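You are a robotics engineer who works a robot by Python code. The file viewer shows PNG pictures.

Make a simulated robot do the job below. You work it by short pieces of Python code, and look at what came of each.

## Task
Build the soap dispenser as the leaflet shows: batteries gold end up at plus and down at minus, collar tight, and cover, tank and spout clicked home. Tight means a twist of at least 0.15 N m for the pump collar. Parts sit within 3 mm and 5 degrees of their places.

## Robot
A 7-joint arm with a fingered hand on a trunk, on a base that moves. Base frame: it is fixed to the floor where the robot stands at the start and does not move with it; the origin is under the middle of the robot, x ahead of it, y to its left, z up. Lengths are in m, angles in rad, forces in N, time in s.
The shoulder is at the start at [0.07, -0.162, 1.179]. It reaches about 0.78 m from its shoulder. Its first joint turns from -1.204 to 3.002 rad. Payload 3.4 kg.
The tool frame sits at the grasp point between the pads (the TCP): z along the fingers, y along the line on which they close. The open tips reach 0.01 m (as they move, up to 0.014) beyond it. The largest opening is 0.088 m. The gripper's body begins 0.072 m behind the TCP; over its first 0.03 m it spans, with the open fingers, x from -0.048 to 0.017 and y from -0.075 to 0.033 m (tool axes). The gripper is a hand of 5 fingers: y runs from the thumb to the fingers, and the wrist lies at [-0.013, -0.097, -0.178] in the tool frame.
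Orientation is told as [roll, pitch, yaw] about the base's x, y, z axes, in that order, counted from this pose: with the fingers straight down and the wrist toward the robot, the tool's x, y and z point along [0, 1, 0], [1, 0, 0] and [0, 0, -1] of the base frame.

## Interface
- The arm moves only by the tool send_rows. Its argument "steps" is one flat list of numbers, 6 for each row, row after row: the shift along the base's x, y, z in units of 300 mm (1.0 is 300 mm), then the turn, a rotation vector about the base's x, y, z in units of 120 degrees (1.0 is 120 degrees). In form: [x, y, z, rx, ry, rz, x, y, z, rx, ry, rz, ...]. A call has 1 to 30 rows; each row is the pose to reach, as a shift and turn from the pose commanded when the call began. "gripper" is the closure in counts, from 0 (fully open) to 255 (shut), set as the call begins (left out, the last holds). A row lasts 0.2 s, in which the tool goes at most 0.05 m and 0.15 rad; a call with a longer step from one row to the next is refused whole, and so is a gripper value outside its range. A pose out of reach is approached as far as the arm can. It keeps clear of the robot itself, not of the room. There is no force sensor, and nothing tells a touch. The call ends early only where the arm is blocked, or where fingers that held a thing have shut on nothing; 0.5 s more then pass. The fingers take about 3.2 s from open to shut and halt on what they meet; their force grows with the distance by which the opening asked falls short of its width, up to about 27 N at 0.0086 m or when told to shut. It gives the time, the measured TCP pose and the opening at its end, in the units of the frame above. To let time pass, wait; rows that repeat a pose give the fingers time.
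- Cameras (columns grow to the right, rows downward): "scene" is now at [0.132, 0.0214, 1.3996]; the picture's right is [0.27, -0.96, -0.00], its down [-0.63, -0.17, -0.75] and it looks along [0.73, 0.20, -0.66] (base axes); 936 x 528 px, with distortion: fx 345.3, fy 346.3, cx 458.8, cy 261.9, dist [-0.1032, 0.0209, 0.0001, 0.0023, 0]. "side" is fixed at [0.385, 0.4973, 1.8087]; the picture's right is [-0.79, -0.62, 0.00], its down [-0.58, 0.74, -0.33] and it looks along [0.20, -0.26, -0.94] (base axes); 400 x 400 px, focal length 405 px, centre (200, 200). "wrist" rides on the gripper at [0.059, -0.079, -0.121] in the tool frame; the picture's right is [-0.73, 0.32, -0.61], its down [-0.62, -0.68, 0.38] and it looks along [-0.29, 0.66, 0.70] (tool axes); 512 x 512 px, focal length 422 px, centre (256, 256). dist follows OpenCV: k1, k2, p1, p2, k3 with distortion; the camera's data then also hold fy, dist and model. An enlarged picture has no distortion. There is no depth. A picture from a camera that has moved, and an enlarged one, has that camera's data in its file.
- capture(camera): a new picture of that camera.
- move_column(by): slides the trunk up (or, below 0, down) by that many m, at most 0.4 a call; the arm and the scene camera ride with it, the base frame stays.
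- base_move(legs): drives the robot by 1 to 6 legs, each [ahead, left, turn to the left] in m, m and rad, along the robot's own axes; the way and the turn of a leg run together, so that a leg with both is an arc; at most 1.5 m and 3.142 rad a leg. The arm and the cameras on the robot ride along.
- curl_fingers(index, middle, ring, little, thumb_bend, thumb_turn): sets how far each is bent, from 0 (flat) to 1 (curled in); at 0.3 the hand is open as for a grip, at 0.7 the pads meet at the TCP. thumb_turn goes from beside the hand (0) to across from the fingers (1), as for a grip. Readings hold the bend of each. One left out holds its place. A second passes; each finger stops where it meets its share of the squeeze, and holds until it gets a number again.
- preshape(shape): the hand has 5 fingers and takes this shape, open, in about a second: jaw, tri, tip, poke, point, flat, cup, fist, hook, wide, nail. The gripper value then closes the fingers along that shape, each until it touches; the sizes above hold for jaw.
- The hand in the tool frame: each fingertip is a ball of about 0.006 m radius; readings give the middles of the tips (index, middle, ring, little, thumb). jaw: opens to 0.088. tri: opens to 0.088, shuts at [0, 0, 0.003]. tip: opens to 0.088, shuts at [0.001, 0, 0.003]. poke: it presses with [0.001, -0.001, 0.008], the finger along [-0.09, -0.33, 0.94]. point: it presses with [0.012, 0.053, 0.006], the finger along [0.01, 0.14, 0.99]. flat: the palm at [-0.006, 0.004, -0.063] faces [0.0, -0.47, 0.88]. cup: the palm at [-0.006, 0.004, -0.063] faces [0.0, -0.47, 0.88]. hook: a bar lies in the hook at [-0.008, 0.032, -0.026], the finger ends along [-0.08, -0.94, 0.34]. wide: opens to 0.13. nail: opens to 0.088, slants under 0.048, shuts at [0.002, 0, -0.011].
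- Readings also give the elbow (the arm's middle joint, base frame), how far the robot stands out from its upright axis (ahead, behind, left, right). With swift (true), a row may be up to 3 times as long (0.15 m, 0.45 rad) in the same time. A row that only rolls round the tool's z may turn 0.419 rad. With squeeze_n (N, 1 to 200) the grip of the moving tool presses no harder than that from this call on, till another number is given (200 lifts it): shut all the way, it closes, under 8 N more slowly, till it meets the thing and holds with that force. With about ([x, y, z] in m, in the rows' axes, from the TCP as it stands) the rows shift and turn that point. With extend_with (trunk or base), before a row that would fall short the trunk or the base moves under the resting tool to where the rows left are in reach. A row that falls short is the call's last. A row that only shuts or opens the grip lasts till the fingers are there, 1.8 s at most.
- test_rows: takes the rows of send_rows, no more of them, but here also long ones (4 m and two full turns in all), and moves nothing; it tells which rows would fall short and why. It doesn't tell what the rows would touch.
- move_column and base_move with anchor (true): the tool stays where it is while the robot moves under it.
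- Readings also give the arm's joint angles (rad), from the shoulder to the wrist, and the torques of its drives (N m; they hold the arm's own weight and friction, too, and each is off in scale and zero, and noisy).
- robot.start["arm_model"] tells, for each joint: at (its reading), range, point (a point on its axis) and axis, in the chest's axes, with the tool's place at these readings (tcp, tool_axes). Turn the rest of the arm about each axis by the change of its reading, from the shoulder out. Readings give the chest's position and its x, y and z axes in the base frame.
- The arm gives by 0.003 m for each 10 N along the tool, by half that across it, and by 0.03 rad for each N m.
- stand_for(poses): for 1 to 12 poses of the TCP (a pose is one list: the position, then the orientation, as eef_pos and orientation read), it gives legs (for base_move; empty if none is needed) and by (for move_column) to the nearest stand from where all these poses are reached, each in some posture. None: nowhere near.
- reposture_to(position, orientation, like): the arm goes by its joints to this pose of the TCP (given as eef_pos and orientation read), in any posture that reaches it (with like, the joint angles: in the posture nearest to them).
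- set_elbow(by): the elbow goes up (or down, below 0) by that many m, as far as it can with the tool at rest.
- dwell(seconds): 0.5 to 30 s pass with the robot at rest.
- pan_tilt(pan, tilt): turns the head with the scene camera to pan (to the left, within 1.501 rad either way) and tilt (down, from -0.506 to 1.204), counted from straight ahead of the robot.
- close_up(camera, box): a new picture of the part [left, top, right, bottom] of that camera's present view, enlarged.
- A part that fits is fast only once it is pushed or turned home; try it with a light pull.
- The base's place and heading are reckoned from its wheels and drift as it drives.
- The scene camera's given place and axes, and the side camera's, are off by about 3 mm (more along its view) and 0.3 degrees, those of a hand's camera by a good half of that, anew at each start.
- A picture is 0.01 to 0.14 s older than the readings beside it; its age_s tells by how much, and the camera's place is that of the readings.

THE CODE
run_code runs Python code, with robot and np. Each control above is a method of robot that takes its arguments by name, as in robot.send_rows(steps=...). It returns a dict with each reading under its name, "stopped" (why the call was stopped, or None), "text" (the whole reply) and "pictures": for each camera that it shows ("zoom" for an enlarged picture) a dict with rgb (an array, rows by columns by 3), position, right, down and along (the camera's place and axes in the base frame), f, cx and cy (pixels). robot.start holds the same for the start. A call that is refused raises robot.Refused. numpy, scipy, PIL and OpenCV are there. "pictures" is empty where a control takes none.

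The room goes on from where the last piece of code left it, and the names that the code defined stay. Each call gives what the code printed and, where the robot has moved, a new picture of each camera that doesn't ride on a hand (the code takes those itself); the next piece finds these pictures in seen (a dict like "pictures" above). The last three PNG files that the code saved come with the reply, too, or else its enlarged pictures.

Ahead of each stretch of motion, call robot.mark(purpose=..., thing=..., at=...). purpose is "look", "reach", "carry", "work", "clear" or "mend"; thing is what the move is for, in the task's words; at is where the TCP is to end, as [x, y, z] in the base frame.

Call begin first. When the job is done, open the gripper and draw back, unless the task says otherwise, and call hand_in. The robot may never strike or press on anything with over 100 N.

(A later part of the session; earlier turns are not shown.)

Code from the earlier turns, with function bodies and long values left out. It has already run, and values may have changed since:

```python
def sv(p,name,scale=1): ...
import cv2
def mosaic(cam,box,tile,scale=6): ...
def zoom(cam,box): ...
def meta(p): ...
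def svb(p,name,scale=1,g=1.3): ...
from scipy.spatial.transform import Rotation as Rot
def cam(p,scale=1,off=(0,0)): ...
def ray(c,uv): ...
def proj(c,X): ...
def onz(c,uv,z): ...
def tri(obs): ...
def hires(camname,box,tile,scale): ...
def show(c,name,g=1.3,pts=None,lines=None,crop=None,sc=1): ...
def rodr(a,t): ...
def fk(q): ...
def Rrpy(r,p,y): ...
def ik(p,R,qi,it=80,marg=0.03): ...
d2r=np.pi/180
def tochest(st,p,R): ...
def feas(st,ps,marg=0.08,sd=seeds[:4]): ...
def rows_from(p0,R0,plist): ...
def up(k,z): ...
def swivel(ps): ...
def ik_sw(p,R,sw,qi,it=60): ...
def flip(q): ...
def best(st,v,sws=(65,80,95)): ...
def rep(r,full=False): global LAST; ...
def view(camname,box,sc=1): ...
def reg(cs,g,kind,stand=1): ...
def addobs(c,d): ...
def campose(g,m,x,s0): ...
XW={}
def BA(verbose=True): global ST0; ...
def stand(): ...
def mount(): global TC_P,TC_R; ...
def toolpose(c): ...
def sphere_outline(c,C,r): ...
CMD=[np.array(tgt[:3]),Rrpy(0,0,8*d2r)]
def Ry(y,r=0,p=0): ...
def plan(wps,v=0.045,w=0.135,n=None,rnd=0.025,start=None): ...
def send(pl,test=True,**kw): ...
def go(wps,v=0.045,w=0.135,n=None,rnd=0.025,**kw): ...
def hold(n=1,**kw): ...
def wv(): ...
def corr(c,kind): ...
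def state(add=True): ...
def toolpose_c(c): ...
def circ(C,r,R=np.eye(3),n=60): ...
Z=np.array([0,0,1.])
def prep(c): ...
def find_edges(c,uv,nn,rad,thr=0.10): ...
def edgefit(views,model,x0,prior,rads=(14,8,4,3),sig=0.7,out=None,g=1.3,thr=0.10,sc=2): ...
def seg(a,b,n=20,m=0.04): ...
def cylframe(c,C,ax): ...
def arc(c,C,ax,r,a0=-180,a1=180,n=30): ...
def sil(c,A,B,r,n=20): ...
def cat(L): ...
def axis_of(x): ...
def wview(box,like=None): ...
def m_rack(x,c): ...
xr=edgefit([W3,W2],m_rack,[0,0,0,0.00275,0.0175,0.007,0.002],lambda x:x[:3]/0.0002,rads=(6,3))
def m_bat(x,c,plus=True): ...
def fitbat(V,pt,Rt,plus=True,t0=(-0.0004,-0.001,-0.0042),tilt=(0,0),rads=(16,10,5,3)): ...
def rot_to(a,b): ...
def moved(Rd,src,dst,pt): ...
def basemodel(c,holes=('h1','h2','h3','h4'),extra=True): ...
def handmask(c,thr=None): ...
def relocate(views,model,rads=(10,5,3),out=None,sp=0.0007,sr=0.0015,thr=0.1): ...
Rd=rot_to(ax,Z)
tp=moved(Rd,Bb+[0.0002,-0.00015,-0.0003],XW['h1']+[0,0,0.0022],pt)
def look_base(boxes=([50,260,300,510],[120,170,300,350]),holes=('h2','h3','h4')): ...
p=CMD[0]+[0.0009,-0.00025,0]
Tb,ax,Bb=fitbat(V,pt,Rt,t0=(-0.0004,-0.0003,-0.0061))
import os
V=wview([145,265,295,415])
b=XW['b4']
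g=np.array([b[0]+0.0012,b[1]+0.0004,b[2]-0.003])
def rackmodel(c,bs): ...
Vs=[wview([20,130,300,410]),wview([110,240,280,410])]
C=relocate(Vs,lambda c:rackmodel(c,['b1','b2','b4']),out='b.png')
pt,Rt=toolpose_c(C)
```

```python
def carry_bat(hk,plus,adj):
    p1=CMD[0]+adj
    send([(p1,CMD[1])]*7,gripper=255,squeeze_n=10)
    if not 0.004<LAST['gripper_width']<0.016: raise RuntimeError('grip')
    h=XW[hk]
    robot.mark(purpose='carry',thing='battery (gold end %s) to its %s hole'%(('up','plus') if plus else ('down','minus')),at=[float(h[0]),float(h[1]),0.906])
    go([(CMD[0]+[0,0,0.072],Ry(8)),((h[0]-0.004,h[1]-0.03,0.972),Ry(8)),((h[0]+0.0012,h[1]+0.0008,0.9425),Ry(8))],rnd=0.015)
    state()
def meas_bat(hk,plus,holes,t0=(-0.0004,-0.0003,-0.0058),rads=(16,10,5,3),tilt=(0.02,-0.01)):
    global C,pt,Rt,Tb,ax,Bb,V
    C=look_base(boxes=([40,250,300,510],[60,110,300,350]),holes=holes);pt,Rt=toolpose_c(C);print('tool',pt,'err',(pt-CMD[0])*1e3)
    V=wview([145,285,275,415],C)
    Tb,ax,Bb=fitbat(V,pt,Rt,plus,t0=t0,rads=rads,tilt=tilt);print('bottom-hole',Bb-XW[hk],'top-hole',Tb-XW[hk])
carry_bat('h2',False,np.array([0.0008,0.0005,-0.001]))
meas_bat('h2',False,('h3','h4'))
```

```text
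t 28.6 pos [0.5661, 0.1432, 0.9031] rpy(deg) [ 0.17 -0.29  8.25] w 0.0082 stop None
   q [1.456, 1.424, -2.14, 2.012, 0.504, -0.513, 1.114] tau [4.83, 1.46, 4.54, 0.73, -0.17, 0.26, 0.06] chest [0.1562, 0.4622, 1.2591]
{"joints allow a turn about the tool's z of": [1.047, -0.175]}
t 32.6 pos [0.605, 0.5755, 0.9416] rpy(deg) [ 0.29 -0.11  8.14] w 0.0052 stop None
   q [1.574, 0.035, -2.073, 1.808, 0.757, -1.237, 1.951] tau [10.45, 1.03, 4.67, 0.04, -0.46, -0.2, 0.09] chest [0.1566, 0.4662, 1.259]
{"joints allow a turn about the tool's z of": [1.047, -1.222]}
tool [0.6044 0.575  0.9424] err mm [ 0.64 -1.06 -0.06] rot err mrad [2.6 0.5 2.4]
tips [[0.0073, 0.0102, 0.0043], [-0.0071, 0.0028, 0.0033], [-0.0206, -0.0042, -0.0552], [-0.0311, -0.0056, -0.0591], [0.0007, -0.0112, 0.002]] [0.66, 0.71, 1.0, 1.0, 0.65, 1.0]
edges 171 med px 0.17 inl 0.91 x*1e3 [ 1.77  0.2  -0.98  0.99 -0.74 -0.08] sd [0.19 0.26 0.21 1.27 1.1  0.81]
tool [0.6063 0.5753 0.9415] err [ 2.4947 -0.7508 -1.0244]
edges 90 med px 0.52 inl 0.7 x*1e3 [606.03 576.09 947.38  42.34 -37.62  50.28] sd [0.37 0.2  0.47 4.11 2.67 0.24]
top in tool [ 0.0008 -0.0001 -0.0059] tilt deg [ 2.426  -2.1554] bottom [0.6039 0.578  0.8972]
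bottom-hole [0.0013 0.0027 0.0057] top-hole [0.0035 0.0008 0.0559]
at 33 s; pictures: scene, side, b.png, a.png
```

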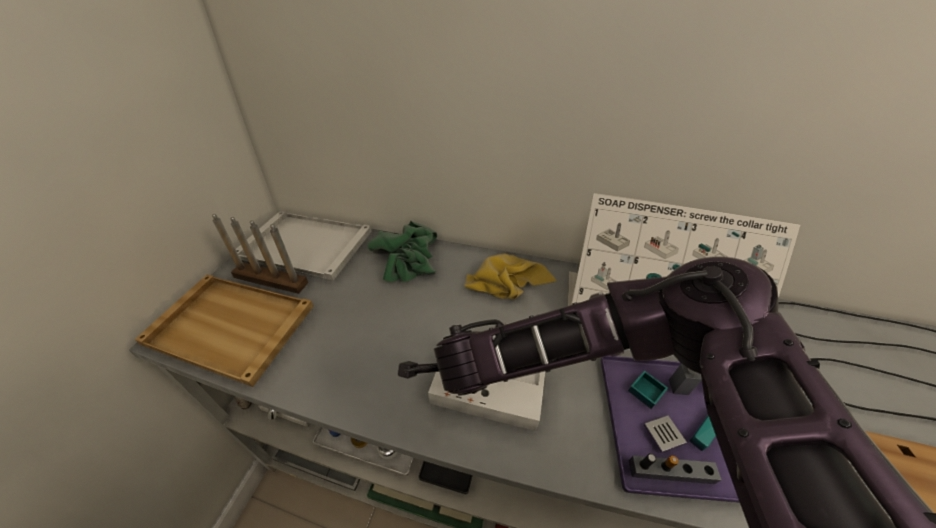

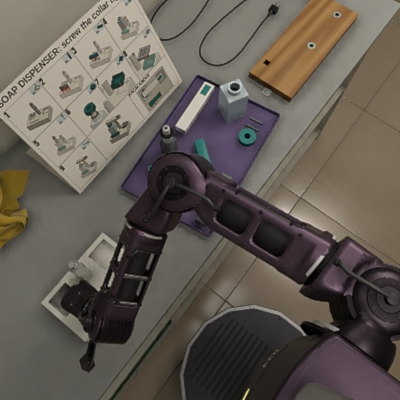

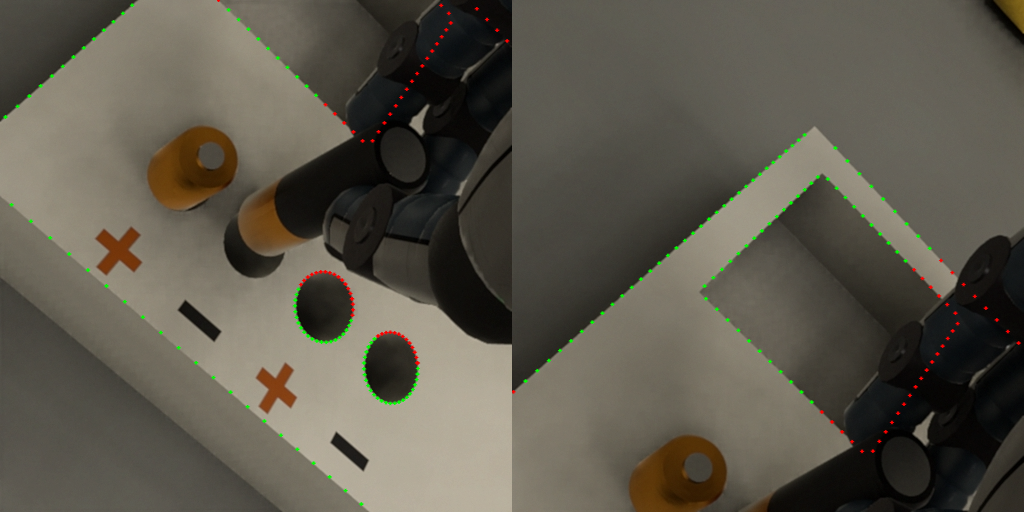

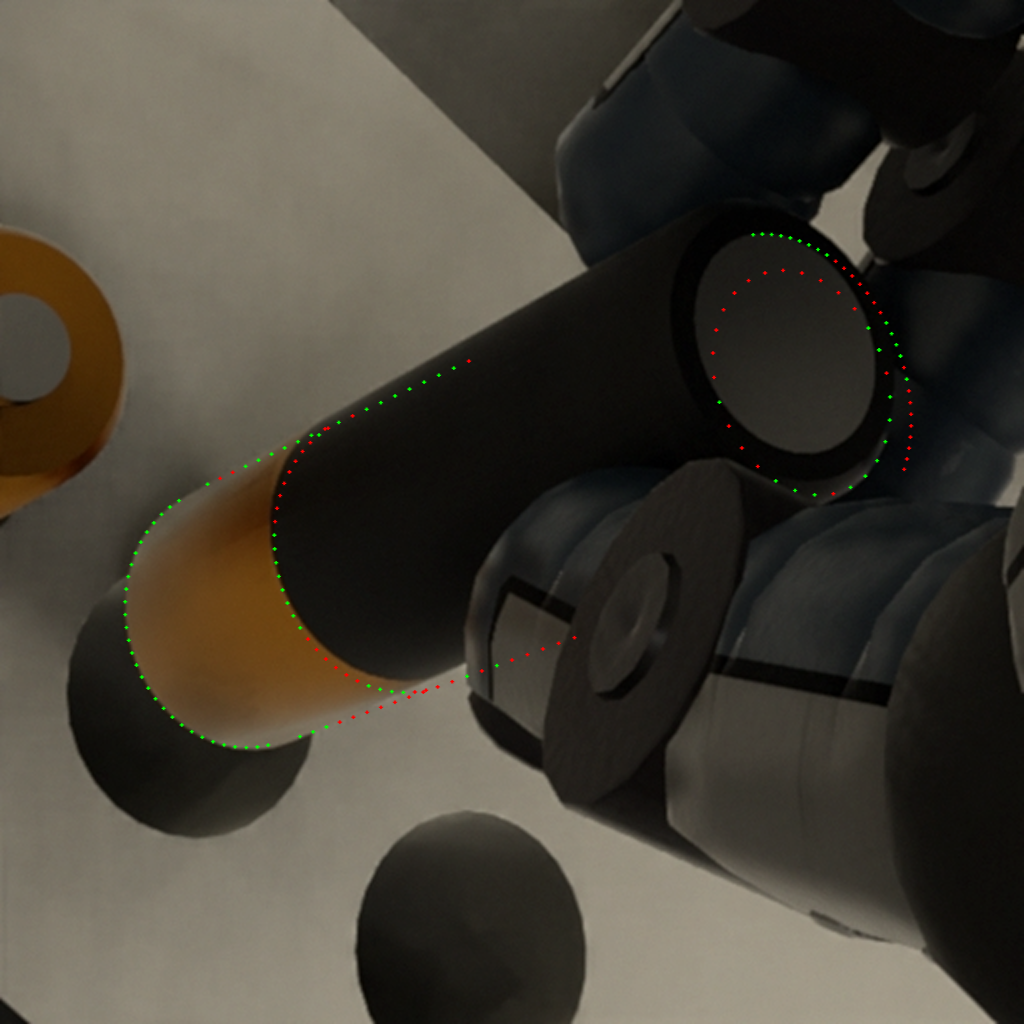

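```python
def circum():
    F=np.array(LAST['fingertips'])[[0,1,4],:2];A=2*(F[1:]-F[0]);b=(F[1:]**2).sum(1)-(F[0]**2).sum();c=np.linalg.solve(A,b);return c,np.linalg.norm(c-F[0])
print(circum())
def fitbat(V,pt,Rt,plus=True,t0=(-0.0004,-0.001,-0.0042),tilt=(0,0),rads=(16,10,5,3)):
    x0=np.r_[pt+Rt@np.array(t0),tilt,0.0507]
    def pr(x):
        g=Rt.T@(x[:3]-0.009*axis_of(x[3:5])-pt);return np.r_[(g[:2]-t0[:2])/0.001,x[3:5]/0.1,(x[5]-0.0507)/0.0002]
    x=edgefit([V],lambda x,c:m_bat(x,c,plus),x0,pr,rads=rads,out='a.png',thr=0.06)
    ax=axis_of(x[3:5]);print('top in tool',Rt.T@(x[:3]-pt),'tilt deg',x[3:5]/d2r,'bottom',x[:3]-x[5]*ax)
    return x[:3],ax,x[:3]-x[5]*ax
cc_,_=circum()
Tb,ax,Bb=fitbat(V,pt,Rt,False,t0=(cc_[0]+0.0004,cc_[1]+0.0003,-0.006),tilt=(0.05,-0.01));print('bottom-hole',Bb-XW['h2'],'top-hole',Tb-XW['h2'])
```

```text
(array([ 0.0036, -0.0004]), np.float64(0.011203649922672847))
edges 152 med px 0.45 inl 0.87 x*1e3 [607.53 577.4  946.48  65.22  -2.75  50.37] sd [0.23 0.12 0.3  2.61 1.63 0.14]
top in tool [ 0.0019  0.0016 -0.005 ] tilt deg [ 3.7368 -0.1573] bottom [0.6043 0.5775 0.8962]
bottom-hole [0.0017 0.0023 0.0048] top-hole [0.005  0.0021 0.055 ]
at 33 s; pictures: a.png
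```

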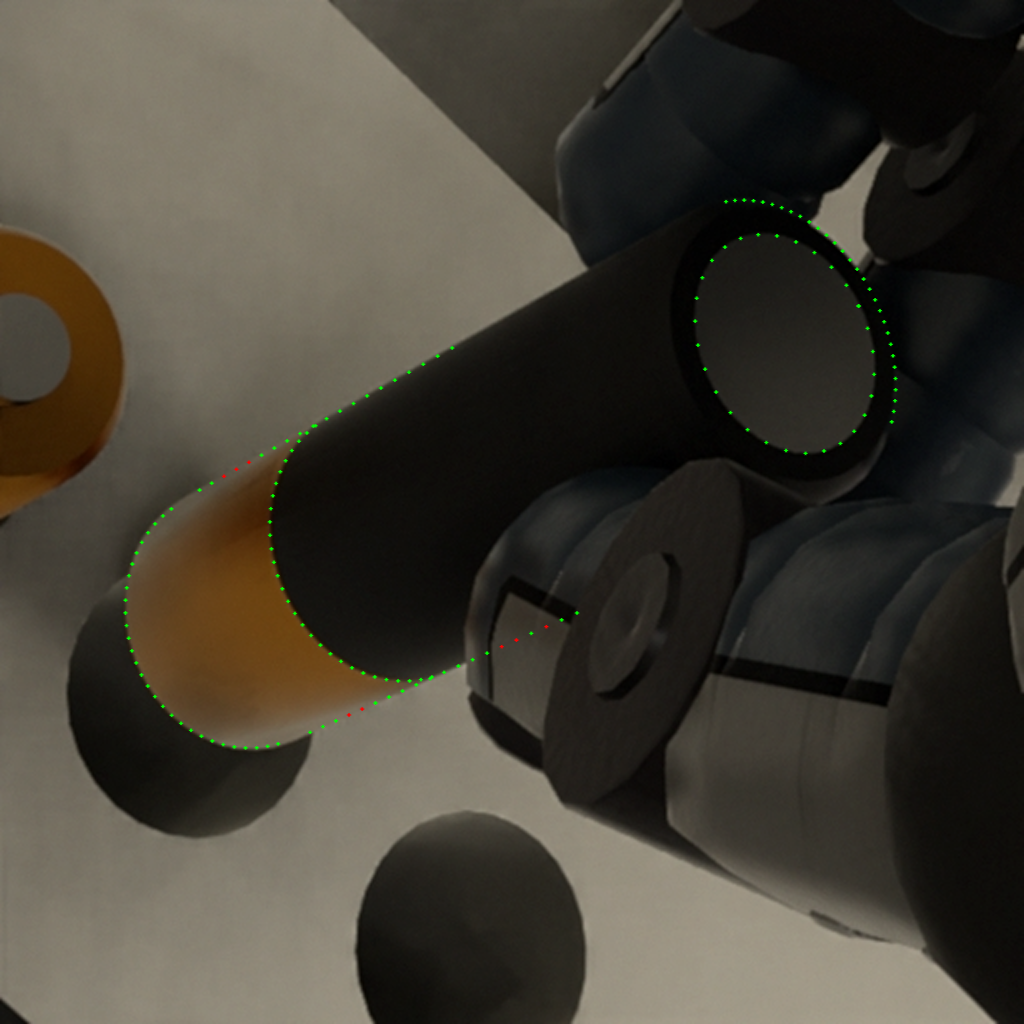

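```python
def to_rim(hk,plus,holes,h=0.001):
    t0=Rt.T@(Tb-pt)
    go([moved(rot_to(ax,Z),Bb,XW[hk]+[0.0003,0,h],pt)],n=3);state()
    meas_bat(hk,plus,holes,t0=t0,tilt=(0,0),rads=(10,5,3))
to_rim('h2',False,('h3','h4'));os.remove('b.png')
```

```text
t 33.5 pos [0.6001, 0.5748, 0.9376] rpy(deg) [-0.46 -3.55  8.14] w 0.0052 stop None
   q [1.555, 0.021, -2.1, 1.85, 0.667, -1.304, 2.021] tau [10.25, 0.34, 4.5, 0.04, -0.5, -0.29, 0.1] chest [0.1565, 0.4662, 1.259]
{"joints allow a turn about the tool's z of": [1.047, -1.396]}
tool [0.5995 0.5732 0.9384] err mm [ 0.07 -0.73 -0.39] rot err mrad [2.7 1.9 2.4]
tips [[0.0073, 0.0102, 0.0043], [-0.0071, 0.0028, 0.0033], [-0.0206, -0.0042, -0.0552], [-0.0311, -0.0056, -0.0591], [0.0007, -0.0112, 0.002]] [0.66, 0.71, 1.0, 1.0, 0.65, 1.0]
edges 156 med px 0.15 inl 0.85 x*1e3 [ 0.68 -0.27 -1.05  0.53  0.99 -0.24] sd [0.17 0.25 0.25 1.29 1.11 0.81]
tool [0.6001 0.573  0.9372] err [ 0.6239 -0.9589 -1.5529]
edges 149 med px 0.46 inl 0.87 x*1e3 [601.12 575.02 942.17   4.4    0.82  50.38] sd [0.25 0.13 0.29 2.69 1.7  0.14]
top in tool [ 0.0018  0.0016 -0.0049] tilt deg [0.2522 0.0469] bottom [0.6009 0.575  0.8918]
bottom-hole [-0.0017 -0.0003  0.0003] top-hole [-0.0015 -0.0003  0.0507]
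at 34 s; pictures: scene, side, a.png
```

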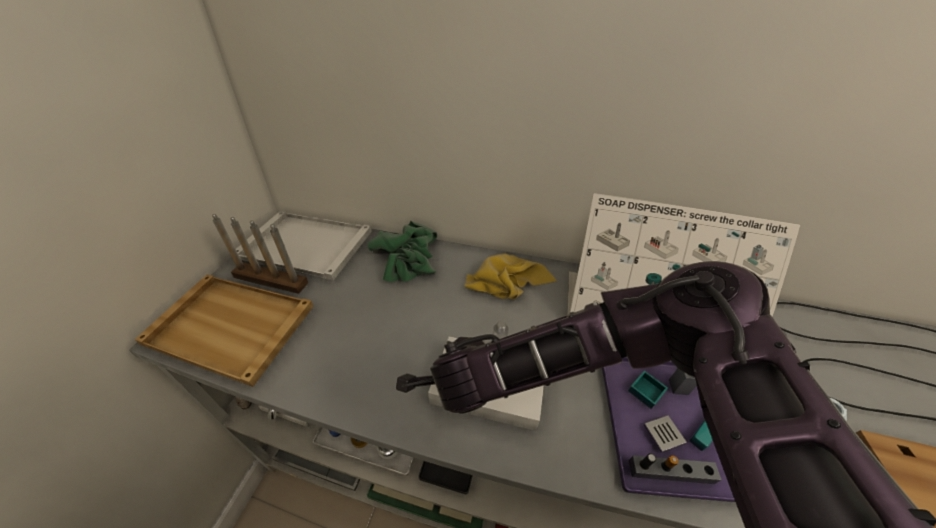

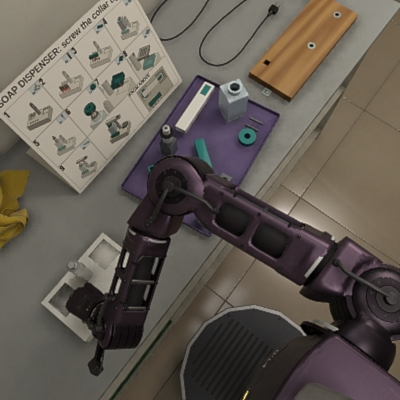

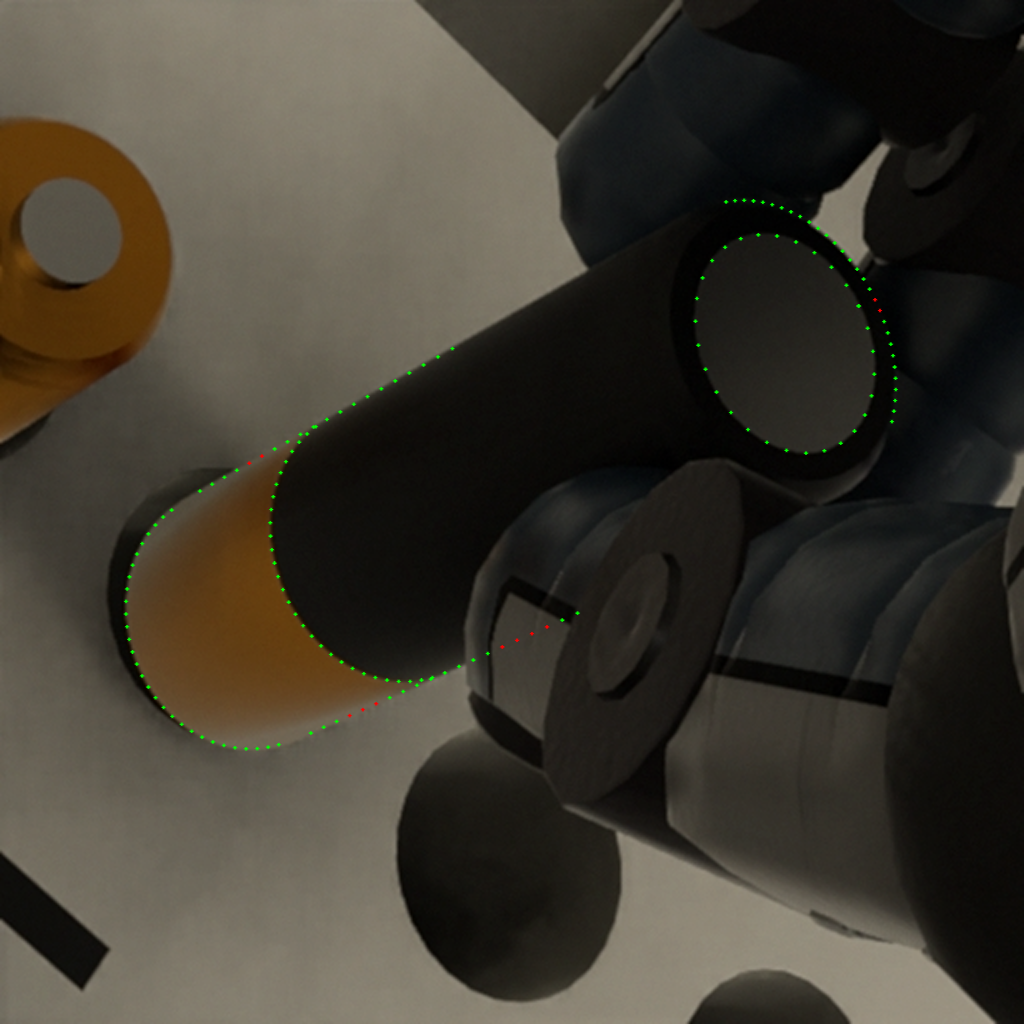

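```python
def start_in(hk,plus,holes,k=1.0):
    d=(XW[hk]-Bb)*k;d[2]=0;t0=Rt.T@(Tb-pt)
    p=CMD[0]+d;D=Bb[2]-XW[hk][2]+0.009
    send([(p-[0,0,dd*D],CMD[1]) for dd in (0,0.1,0.4,0.75,1)]);state()
    meas_bat(hk,plus,holes,t0=t0,tilt=(0,0),rads=(10,5,3));os.remove('b.png')
start_in('h2',False,('h4',))
```

```text
t 34.9 pos [0.6008, 0.5735, 0.9295] rpy(deg) [-0.46 -3.55  8.02] w 0.0056 stop None
   q [1.534, 0.019, -2.108, 1.829, 0.649, -1.297, 2.021] tau [11.03, 0.02, 5.1, 0.15, -0.31, -0.32, 0.03] chest [0.1566, 0.4662, 1.259]
{"joints allow a turn about the tool's z of": [1.047, -2.793]}
tool [0.6011 0.5737 0.9291] err mm [-0.04 -0.52 -0.34] rot err mrad [2.4 2.  1.8]
tips [[0.0073, 0.0102, 0.0043], [-0.0075, 0.004, 0.0033], [-0.0206, -0.0042, -0.0552], [-0.0311, -0.0056, -0.0591], [0.0007, -0.0116, 0.0017]] [0.66, 0.71, 1.0, 1.0, 0.66, 1.0]
edges 133 med px 0.14 inl 0.9 x*1e3 [ 0.05 -0.8  -0.86 -0.14  0.84  0.25] sd [0.15 0.24 0.27 1.3  1.13 0.8 ]
tool [0.601  0.5729 0.9282] err [-0.0759 -1.3142 -1.2647]
edges 126 med px 0.44 inl 0.85 x*1e3 [602.13 574.63 933.31  -6.28   3.32  50.64] sd [0.25 0.13 0.29 3.63 2.14 0.16]
top in tool [ 0.0015  0.0016 -0.0051] tilt deg [-0.3596  0.19  ] bottom [0.6024 0.5745 0.8827]
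bottom-hole [-0.0001 -0.0008 -0.0088] top-hole [-0.0004 -0.0006  0.0419]
at 35 s; pictures: scene, side, a.png
```

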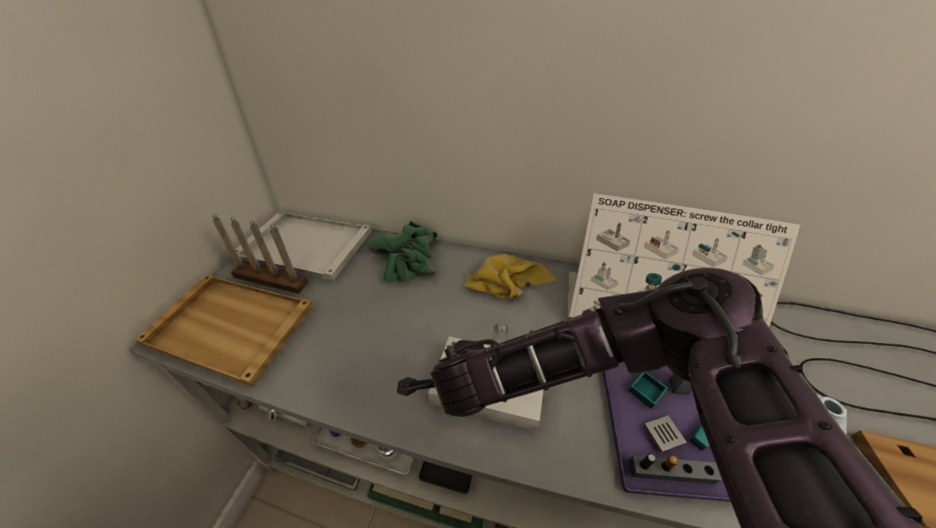

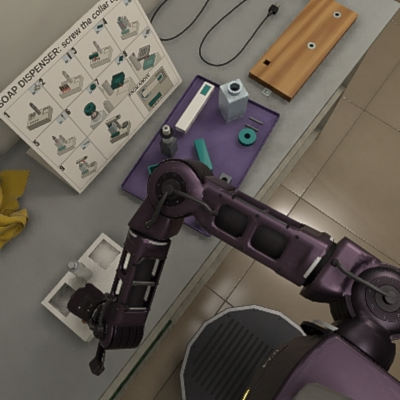

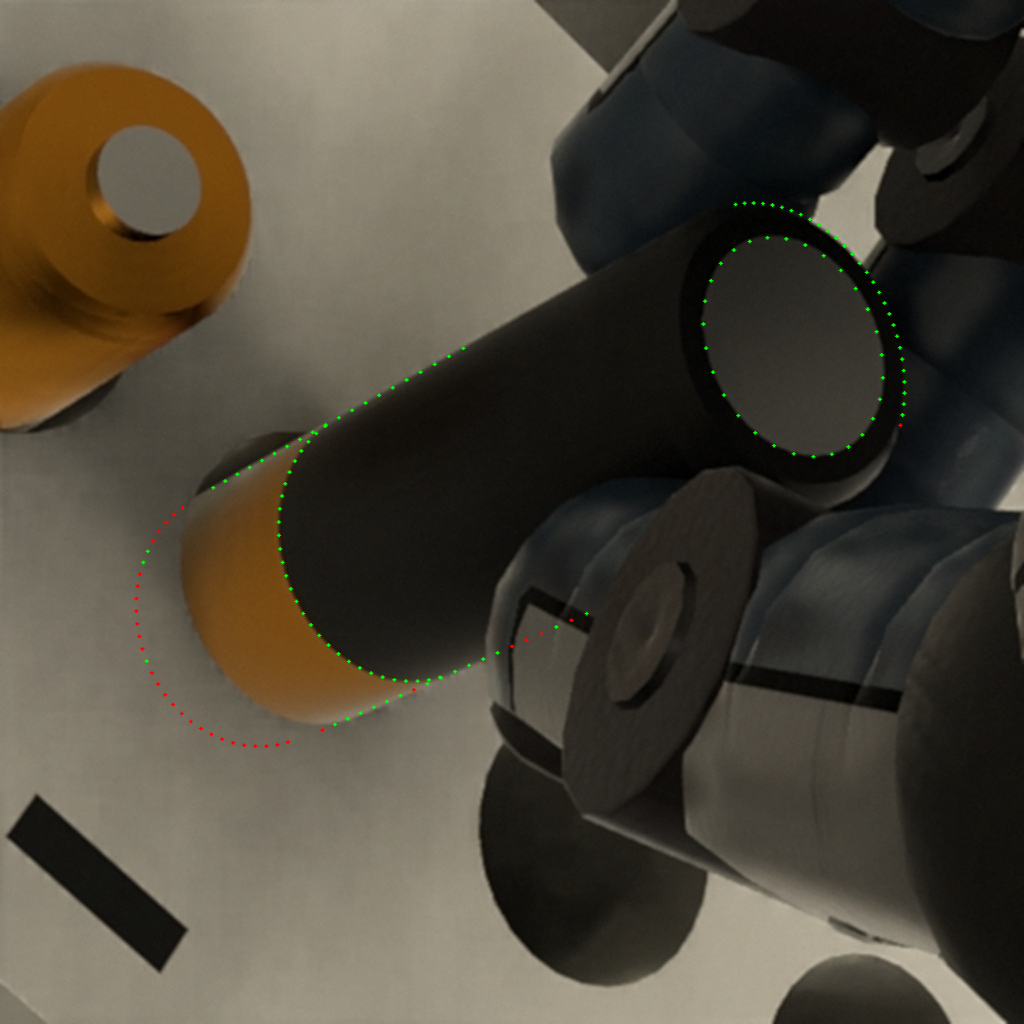

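```python
def finish_bat(hk):
    d=Tb-XW[hk]
    go([(CMD[0]-[d[0]*0.7,d[1]*0.7,d[2]-0.0195],CMD[1])],n=5)
    robot.mark(purpose='clear',thing='battery in its hole',at=[0.6,float(XW[hk][1]),0.95])
    hold(3,gripper=175)
def reach_bat(bk,plus,others):
    global pt,Rt,C
    b=XW[bk]
    robot.mark(purpose='reach',thing='battery (gold end %s)'%('up' if plus else 'down'),at=[float(b[0]),float(b[1]),0.904])
    g=np.array([b[0]+0.002,b[1]+0.0014,b[2]-0.0035])
    go([(CMD[0]+[-0.002,0,0.04],Ry(8)),((g[0],g[1],0.945),Ry(8)),(g,Ry(8))],rnd=0.015,gripper=165)
    state()
    Vs=[wview([20,130,300,410]),wview([140,240,310,410])]
    for v in Vs: v['mask']=handmask(v)&(np.hypot(*(np.dstack(np.meshgrid(np.arange(512),np.arange(512)))-proj(v,b-0.008*Z)).transpose(2,0,1))>0.085*v['f'])
    C=relocate(Vs,lambda c:rackmodel(c,others+[bk]),out='b.png',rads=(16,10,5,3));pt,Rt=toolpose_c(C);print('tool',pt,'err',(pt-CMD[0])*1e3,'bat in tool',Rt.T@(b-pt))
finish_bat('h2');reach_bat('b2',True,['b1'])
S=corr(view('scene',[410,335,566,423],1.2),'scene');show(S,'a.png',1.2,pts=[XW['h1']+0.0165*Z,XW['h2']+0.0165*Z,XW['h3'],XW['h4'],XW['base_FL'],XW['base_BR']])
```

```text
t 36.2 pos [0.6024, 0.5747, 0.9066] rpy(deg) [-0.57 -3.55  8.08] w 0.0056 stop None
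   q [1.492, 0.0, -2.149, 1.778, 0.611, -1.267, 2.04] tau [10.29, -0.03, 4.55, -0.2, -0.47, -0.14, 0.01] chest [0.1565, 0.4663, 1.2588]
{"joints allow a turn about the tool's z of": [1.047, -2.793]}
t 37.8 pos [0.6024, 0.5748, 0.9069] rpy(deg) [-0.57 -3.5   8.14] w 0.0279 stop None
   q [1.492, 0.0, -2.149, 1.778, 0.611, -1.267, 2.04] tau [10.43, 0.3, 4.58, -0.08, -0.41, -0.21, 0.05] chest [0.1565, 0.4662, 1.2588]
{"joints allow a turn about the tool's z of": [1.047, -2.793]}
t 41.5 pos [0.5587, 0.2169, 0.9069] rpy(deg) [0.29 0.   8.08] w 0.0311 stop None
   q [1.447, 1.29, -2.154, 2.192, 0.325, -0.763, 1.4] tau [5.87, 1.22, 4.14, 0.95, -0.29, 0.12, 0.04] chest [0.1561, 0.4633, 1.2574]
{"joints allow a turn about the tool's z of": [0.698, -0.524]}
tool [0.5577 0.2165 0.9064] err mm [0.16 0.77 2.5 ] rot err mrad [ 3.4 -0.4  1.8]
tips [[0.0073, 0.0227, 0.0028], [-0.008, 0.0216, 0.0046], [-0.0209, -0.0064, -0.0463], [-0.0314, -0.0076, -0.0525], [0.0002, -0.0228, 0.0021]] [0.56, 0.56, 0.95, 0.96, 0.56, 1.0]
edges 224 med px 0.45 inl 0.95 x*1e3 [-0.57 -0.17 -1.49  0.31 -0.98  0.44] sd [0.16 0.16 0.17 1.11 1.01 0.93]
tool [0.5573 0.2164 0.905 ] err [-0.2715  0.674   1.0781] bat in tool [-0.0018 -0.002  -0.0024]
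at 42 s; pictures: scene, side, b.png, a.png
```

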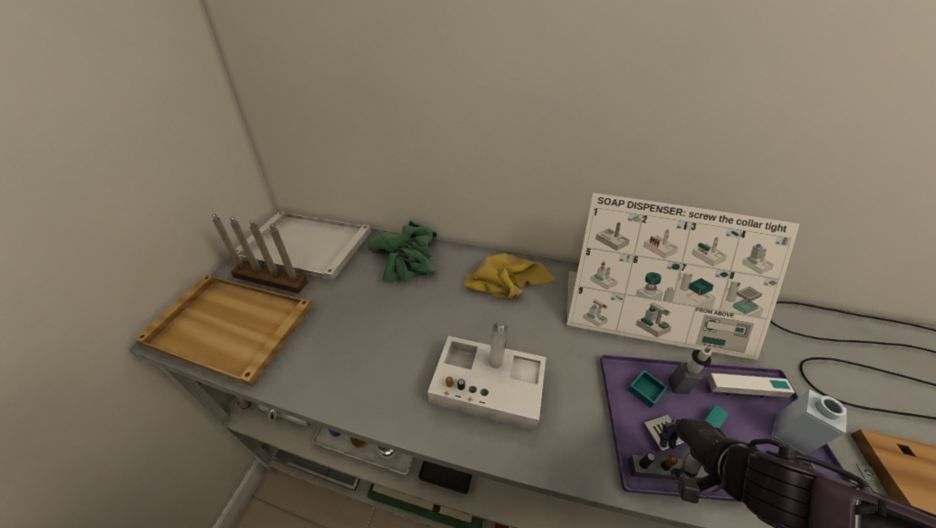

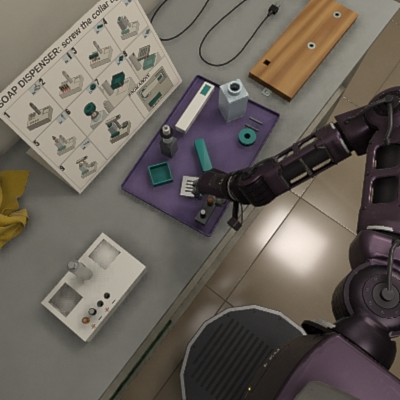

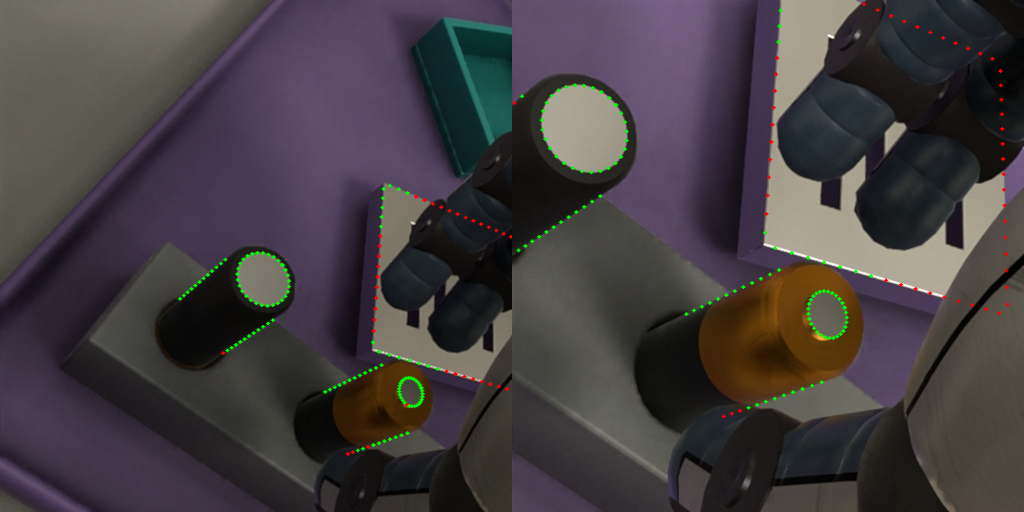

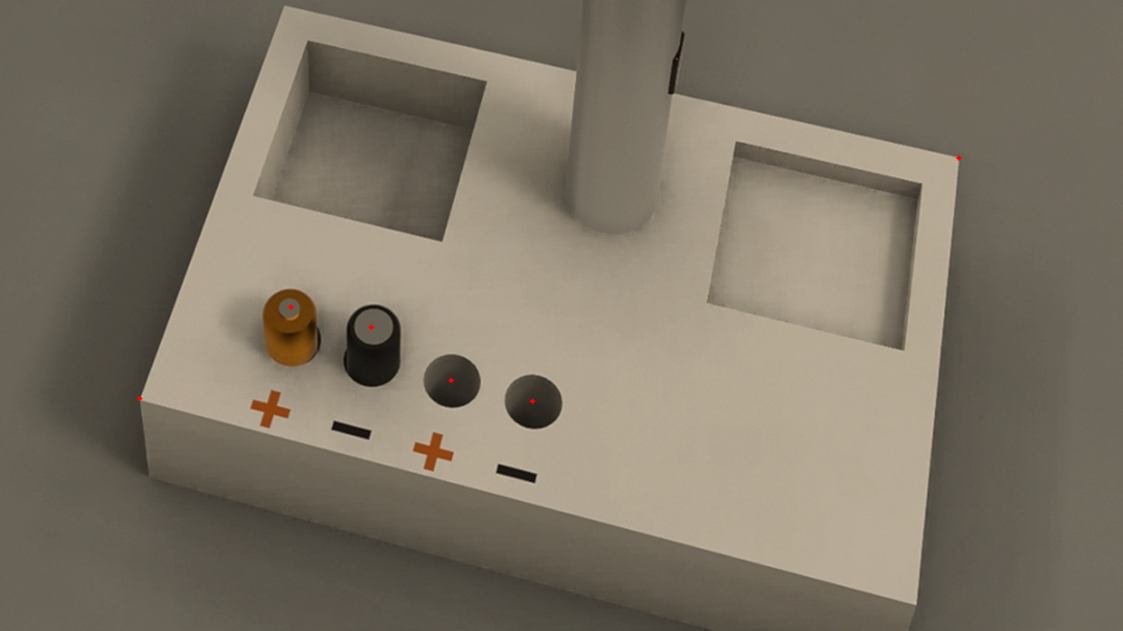

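```python
def adj_bat(bk): return Rt@(Rt.T@(XW[bk]-pt)-np.array([-0.0008,-0.0003,-0.005]))
carry_bat('h3',True,adj_bat('b2'))
cc_,_=circum();print(cc_)
meas_bat('h3',True,('h4',),t0=(cc_[0]*0.6,cc_[1]+0.0005,-0.0058))
```

```text
t 43.5 pos [0.5563, 0.2147, 0.9024] rpy(deg) [0.29 0.   8.08] w 0.0063 stop None
   q [1.431, 1.292, -2.154, 2.187, 0.305, -0.756, 1.41] tau [5.5, 1.22, 4.19, 1.37, -0.24, 0.18, 0.08] chest [0.156, 0.4632, 1.2574]
{"joints allow a turn about the tool's z of": [0.698, -0.524]}
t 46.9 pos [0.605, 0.5546, 0.9432] rpy(deg) [0.29 0.   8.08] w 0.0053 stop None
   q [1.552, 0.11, -2.063, 1.864, 0.714, -1.257, 1.934] tau [10.3, -0.07, 4.68, 0.08, -0.49, -0.21, 0.09] chest [0.1577, 0.4652, 1.2594]
{"joints allow a turn about the tool's z of": [1.396, -1.222]}
tool [0.6043 0.5551 0.9429] err mm [0.39 0.98 0.44] rot err mrad [ 2.  -0.3  1.5]
tips [[0.0071, 0.0109, 0.0039], [-0.0077, 0.0034, 0.0027], [-0.0206, -0.0038, -0.0554], [-0.0308, -0.0051, -0.0593], [0.0006, -0.0091, 0.0027]] [0.65, 0.71, 1.0, 1.0, 0.67, 1.0]
[0.0027 0.0013]
edges 158 med px 0.09 inl 0.93 x*1e3 [ 1.07 -0.94 -1.46 -0.53  0.3  -0.01] sd [0.18 0.28 0.24 1.3  1.13 0.89]
tool [0.6053 0.5541 0.9415] err [ 1.4227 -0.0167 -1.0216]
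edges 145 med px 0.38 inl 0.87 x*1e3 [607.39 556.72 949.32  62.07  11.93  50.71] sd [0.22 0.11 0.28 3.47 1.74 0.17]
top in tool [ 0.0023  0.0024 -0.0078] tilt deg [3.5566 0.6833] bottom [0.6043 0.5561 0.8987]
bottom-hole [0.0016 0.0028 0.0073] top-hole [0.0047 0.0034 0.0579]
at 47 s; pictures: scene, side, b.png, a.png
```

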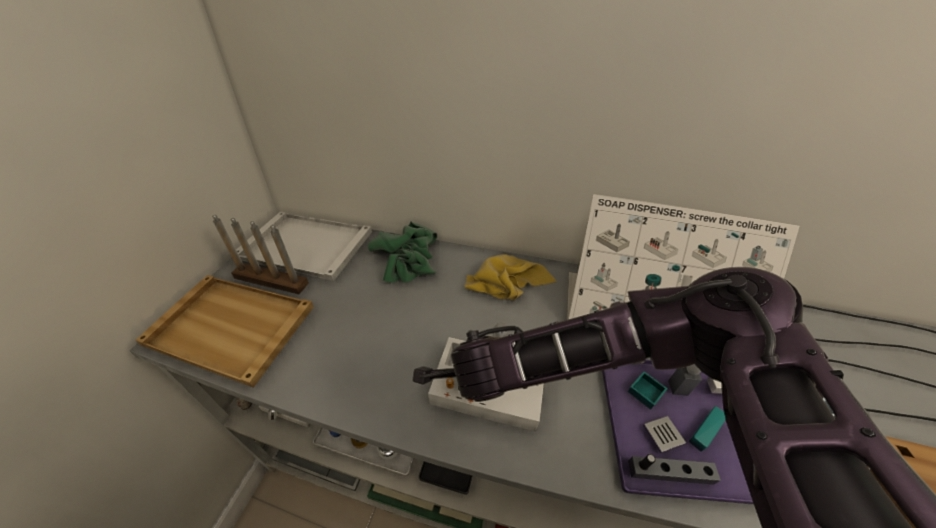

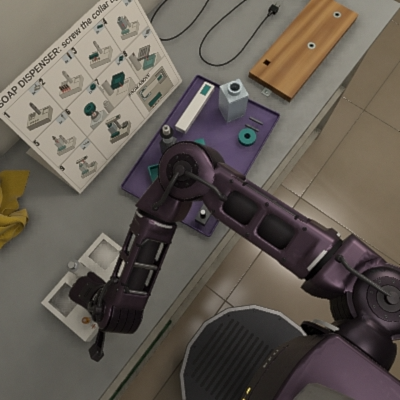

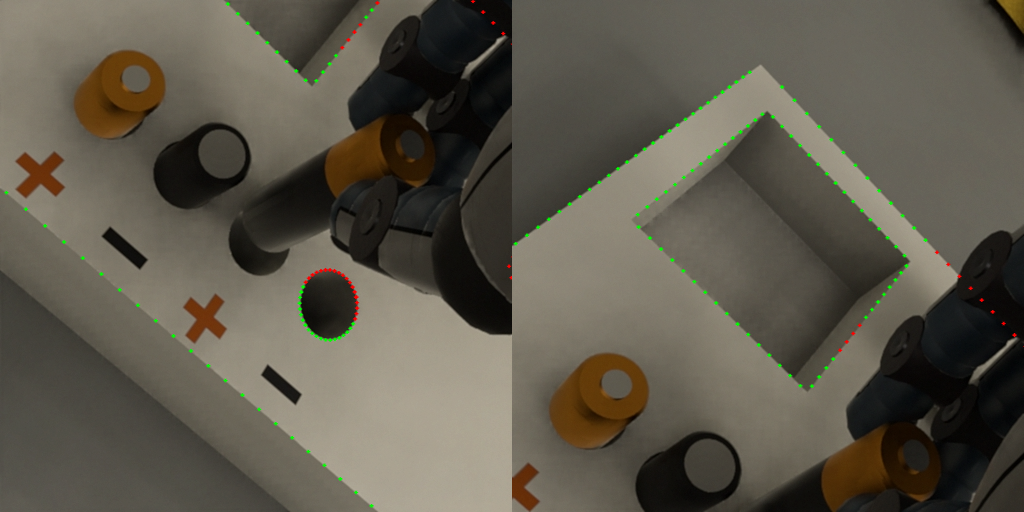

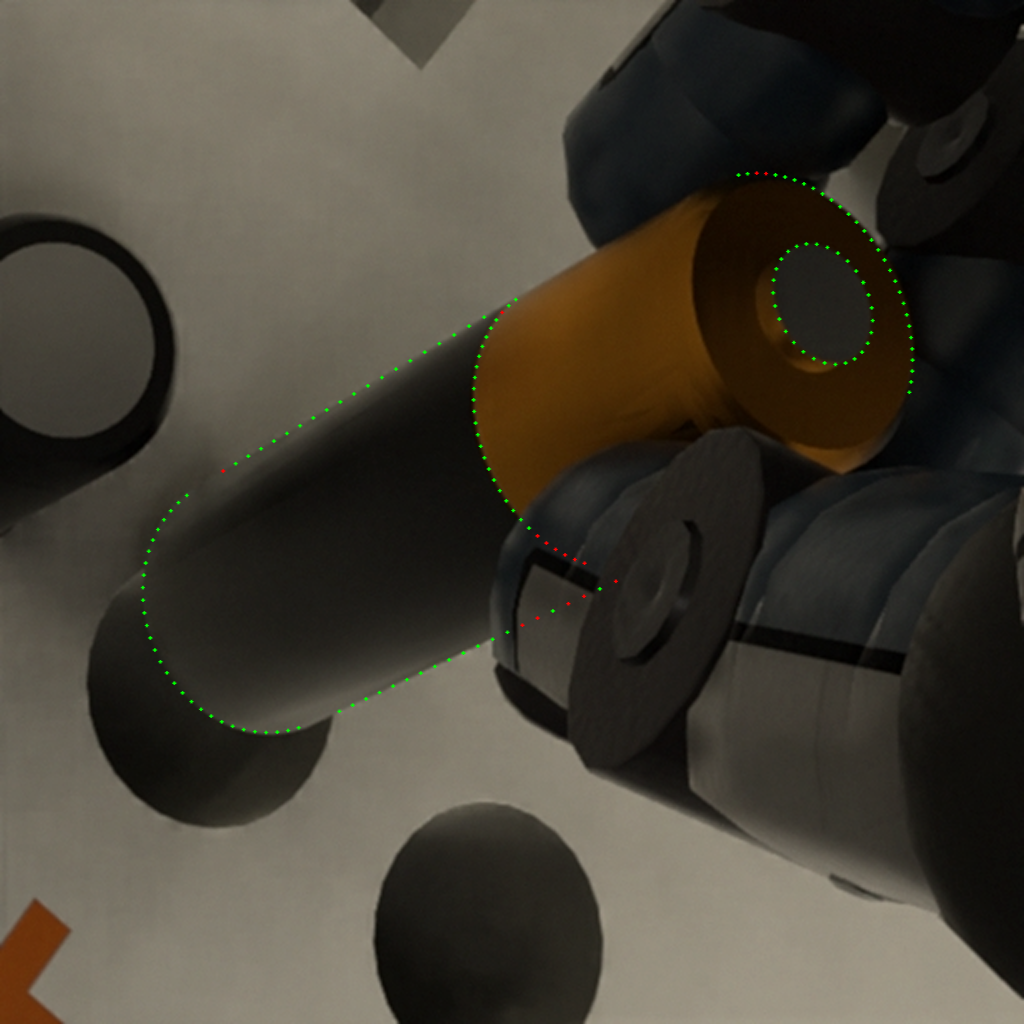

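```python
def to_rim(hk,plus,holes,h=0.001):
    t0=Rt.T@(Tb-pt);e=(pt-CMD[0])-np.array([0.0002,-0.0007,0]);e[2]=0
    go([moved(rot_to(ax,Z),Bb,XW[hk]+[0,0,h]+e*0.9,pt)],n=3);state()
    meas_bat(hk,plus,holes,t0=t0,tilt=(0,0),rads=(10,5,3));os.remove('b.png')
to_rim('h3',True,('h4',),0.0025)
if np.linalg.norm((Bb-XW['h3'])[:2])<0.002 and Bb[2]>XW['h3'][2]+0.001: start_in('h3',True,('h4',))
```

```text
t 47.9 pos [0.6009, 0.5502, 0.9369] rpy(deg) [ 0.34 -3.27  8.14] w 0.0049 stop None
   q [1.529, 0.113, -2.087, 1.909, 0.614, -1.304, 1.998] tau [10.22, 1.05, 4.52, 0.3, -0.52, -0.2, 0.09] chest [0.1577, 0.4652, 1.2594]
{"joints allow a turn about the tool's z of": [1.396, -2.967]}
tool [0.5994 0.551  0.9373] err mm [-1.37 -0.33 -0.32] rot err mrad [0.9 5.6 1.3]
tips [[0.0084, 0.0107, 0.0038], [-0.0077, 0.0034, 0.0027], [-0.0206, -0.0038, -0.0554], [-0.0308, -0.0051, -0.0593], [-0.0001, -0.0093, 0.0015]] [0.65, 0.71, 1.0, 1.0, 0.67, 1.0]
edges 158 med px 0.07 inl 0.93 x*1e3 [ 1.46 -0.19 -0.73 -0.08 -0.07  0.81] sd [0.16 0.28 0.26 1.29 1.13 0.92]
tool [0.6009 0.5509 0.9366] err [ 0.1271 -0.4626 -1.0442]
edges 147 med px 0.38 inl 0.88 x*1e3 [602.34 553.55 944.66  12.96   3.55  50.71] sd [0.23 0.1  0.26 3.38 1.71 0.17]
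top in tool [ 0.0025  0.0023 -0.0079] tilt deg [0.7426 0.2033] bottom [0.6017 0.5534 0.894 ]
bottom-hole [-0.001   0.0001  0.0025] top-hole [-0.0003  0.0003  0.0532]
t 49.3 pos [0.6026, 0.5511, 0.926] rpy(deg) [ 0.4  -3.67  8.08] w 0.005 stop None
   q [1.499, 0.112, -2.101, 1.887, 0.578, -1.297, 2.005] tau [10.28, 0.85, 4.81, 0.2, -0.52, -0.12, 0.09] chest [0.1577, 0.4651, 1.2594]
{"joints allow a turn about the tool's z of": [1.396, -2.967]}
tool [0.6002 0.55   0.9258] err mm [-1.53 -1.24 -0.37] rot err mrad [ 4.2 -1.6  1.5]
tips [[0.0084, 0.0107, 0.0038], [-0.0073, 0.0043, 0.0039], [-0.0206, -0.0038, -0.0554], [-0.0308, -0.0051, -0.0593], [-0.0001, -0.0093, 0.0015]] [0.65, 0.71, 1.0, 1.0, 0.67, 1.0]
edges 143 med px 0.06 inl 1.0 x*1e3 [ 1.56 -0.29 -0.92 -0.46  0.37  0.61] sd [0.14 0.27 0.27 1.28 1.14 0.9 ]
tool [0.6018 0.5498 0.9248] err [ 0.0151 -1.5283 -1.3079]
edges 110 med px 0.52 inl 0.72 x*1e3 [602.88 552.7  933.29   7.75 -11.65  50.7 ] sd [0.26 0.11 0.28 5.3  2.79 0.2 ]
top in tool [ 0.0028  0.0021 -0.0083] tilt deg [ 0.4439 -0.6678] bottom [0.6025 0.5533 0.8826]
bottom-hole [-0.0002  0.     -0.0088] top-hole [ 0.0002 -0.0006  0.0419]
at 49 s; pictures: scene, side, a.png
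```

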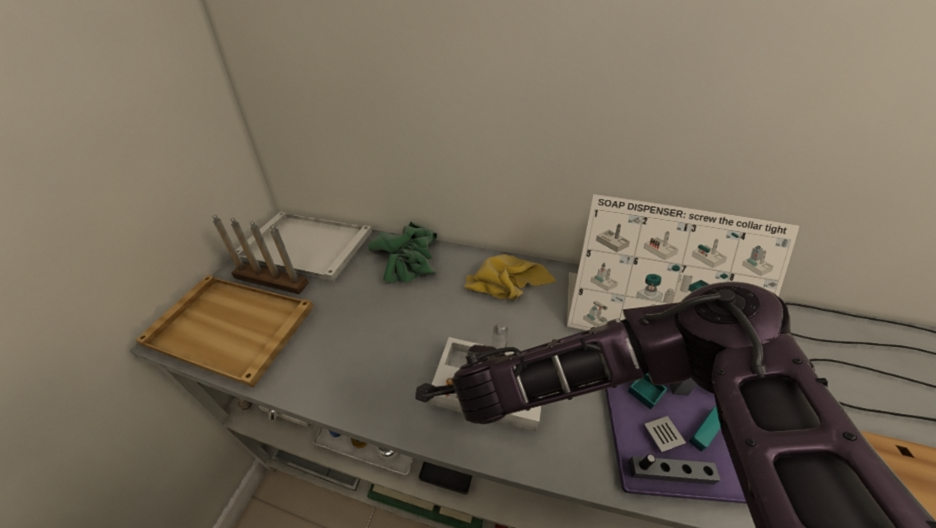

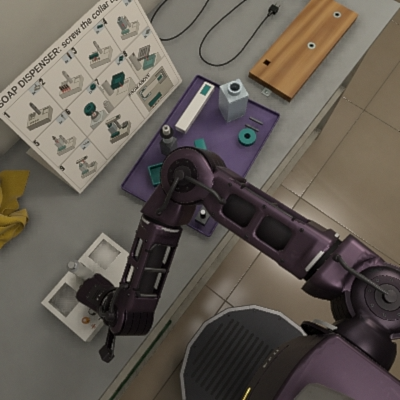

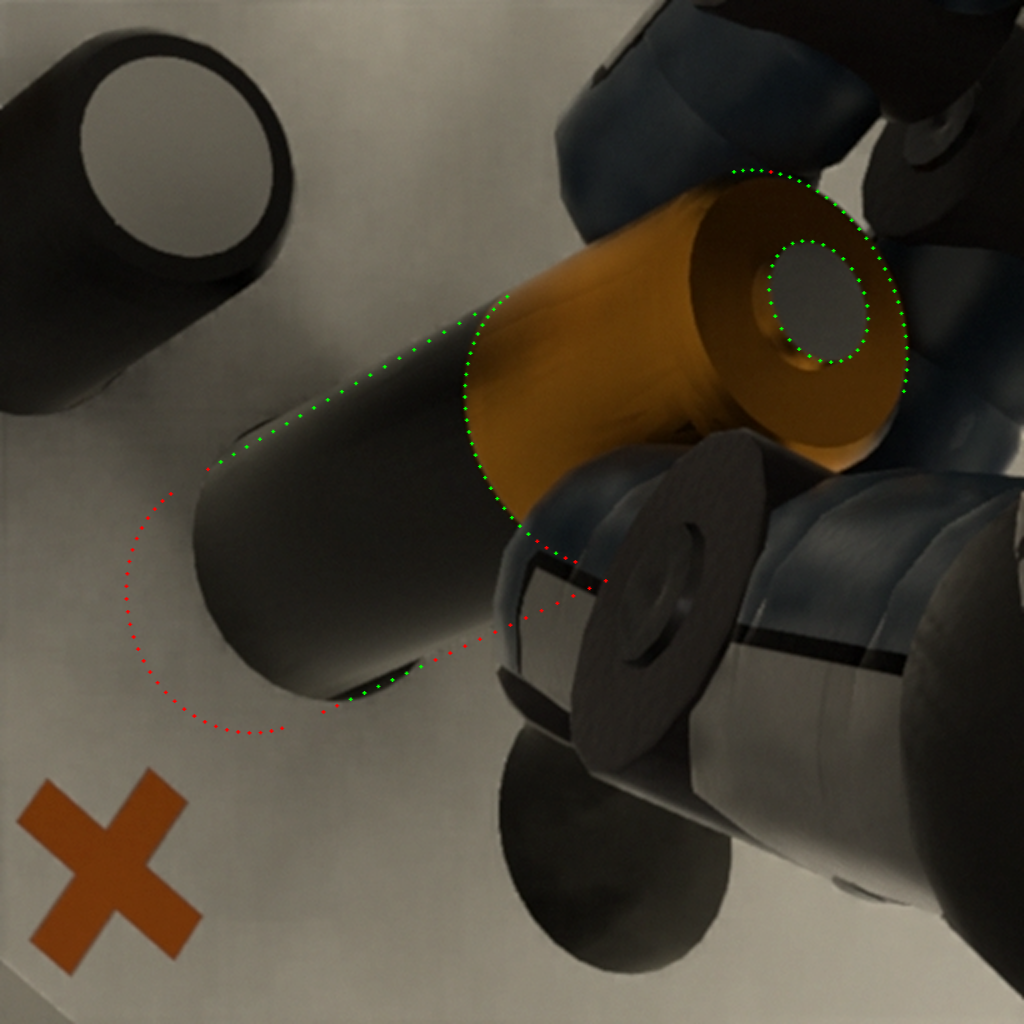

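```python
def finish_bat(hk):
    d=Tb-XW[hk];dz=min(d[2]-0.0185,pt[2]-XW[hk][2]-0.0135)
    go([(CMD[0]-[d[0]*0.7,d[1]*0.7,dz],CMD[1])],n=5)
    robot.mark(purpose='clear',thing='battery in its hole',at=[0.6,float(XW[hk][1]),0.95])
    hold(3,gripper=178)
def reach_bat(bk,plus,others):
    global pt,Rt,C
    b=XW[bk]
    robot.mark(purpose='reach',thing='battery (gold end %s)'%('up' if plus else 'down'),at=[float(b[0]),float(b[1]),0.904])
    g=np.array([b[0]+0.0008,b[1]+0.0006,b[2]-0.0045])
    go([(CMD[0]+[-0.002,0,0.04],Ry(8)),((g[0],g[1],0.945),Ry(8)),(g,Ry(8))],rnd=0.015,gripper=165)
    state()
    Vs=[wview([20,130,300,410]),wview([140,240,310,410])]
    for v in Vs: v['mask']=handmask(v)&(np.hypot(*(np.dstack(np.meshgrid(np.arange(512),np.arange(512)))-proj(v,b-0.008*Z)).transpose(2,0,1))>0.085*v['f'])
    C=relocate(Vs,lambda c:rackmodel(c,others+[bk]),out='b.png',rads=(16,10,5,3));pt,Rt=toolpose_c(C);print('tool',pt,'err',(pt-CMD[0])*1e3,'bat in tool',Rt.T@(b-pt))
finish_bat('h3');reach_bat('b1',False,[])
```

```text
t 50.7 pos [0.6016, 0.5514, 0.9061] rpy(deg) [ 0.4  -3.67  8.08] w 0.0055 stop None
   q [1.471, 0.091, -2.135, 1.845, 0.55, -1.272, 2.026] tau [10.78, 0.44, 4.89, -0.01, -0.67, -0.12, 0.11] chest [0.1564, 0.4648, 1.2578]
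{"joints allow a turn about the tool's z of": [1.396, -2.967]}
t 52.4 pos [0.6021, 0.5522, 0.9061] rpy(deg) [ 0.4  -3.67  8.08] w 0.0266 stop None
   q [1.471, 0.091, -2.133, 1.843, 0.55, -1.272, 2.026] tau [10.43, 0.33, 4.68, 0.22, -0.4, -0.18, 0.04] chest [0.1568, 0.4651, 1.2578]
{"joints allow a turn about the tool's z of": [1.396, -2.967]}
t 55.8 pos [0.5513, 0.2478, 0.9041] rpy(deg) [ 0.17 -0.11  8.14] w 0.03 stop None
   q [1.391, 1.206, -2.135, 2.248, 0.253, -0.881, 1.51] tau [6.52, 1.77, 4.29, 1.33, -0.26, 0.0, 0.0] chest [0.1576, 0.4639, 1.2604]
{"joints allow a turn about the tool's z of": [0.524, -0.698]}
tool [0.5509 0.2485 0.904 ] err mm [-0.47 -2.05  0.96] rot err mrad [ 0.1 -3.1  1.9]
tips [[0.0068, 0.0214, 0.0041], [-0.0086, 0.0214, 0.0027], [-0.0211, -0.0064, -0.0458], [-0.0293, -0.0074, -0.0525], [-0.0002, -0.0222, 0.002]] [0.56, 0.56, 0.95, 0.96, 0.57, 1.0]
edges 108 med px 0.44 inl 0.98 x*1e3 [-1.51 -0.71 -1.45  0.37  1.6  -0.58] sd [0.3  0.24 0.37 1.33 1.39 1.47]
tool [0.5492 0.2478 0.9024] err [-2.2023 -2.764  -0.6376] bat in tool [ 0.0019  0.0017 -0.0051]
at 56 s; pictures: scene, side, b.png
```

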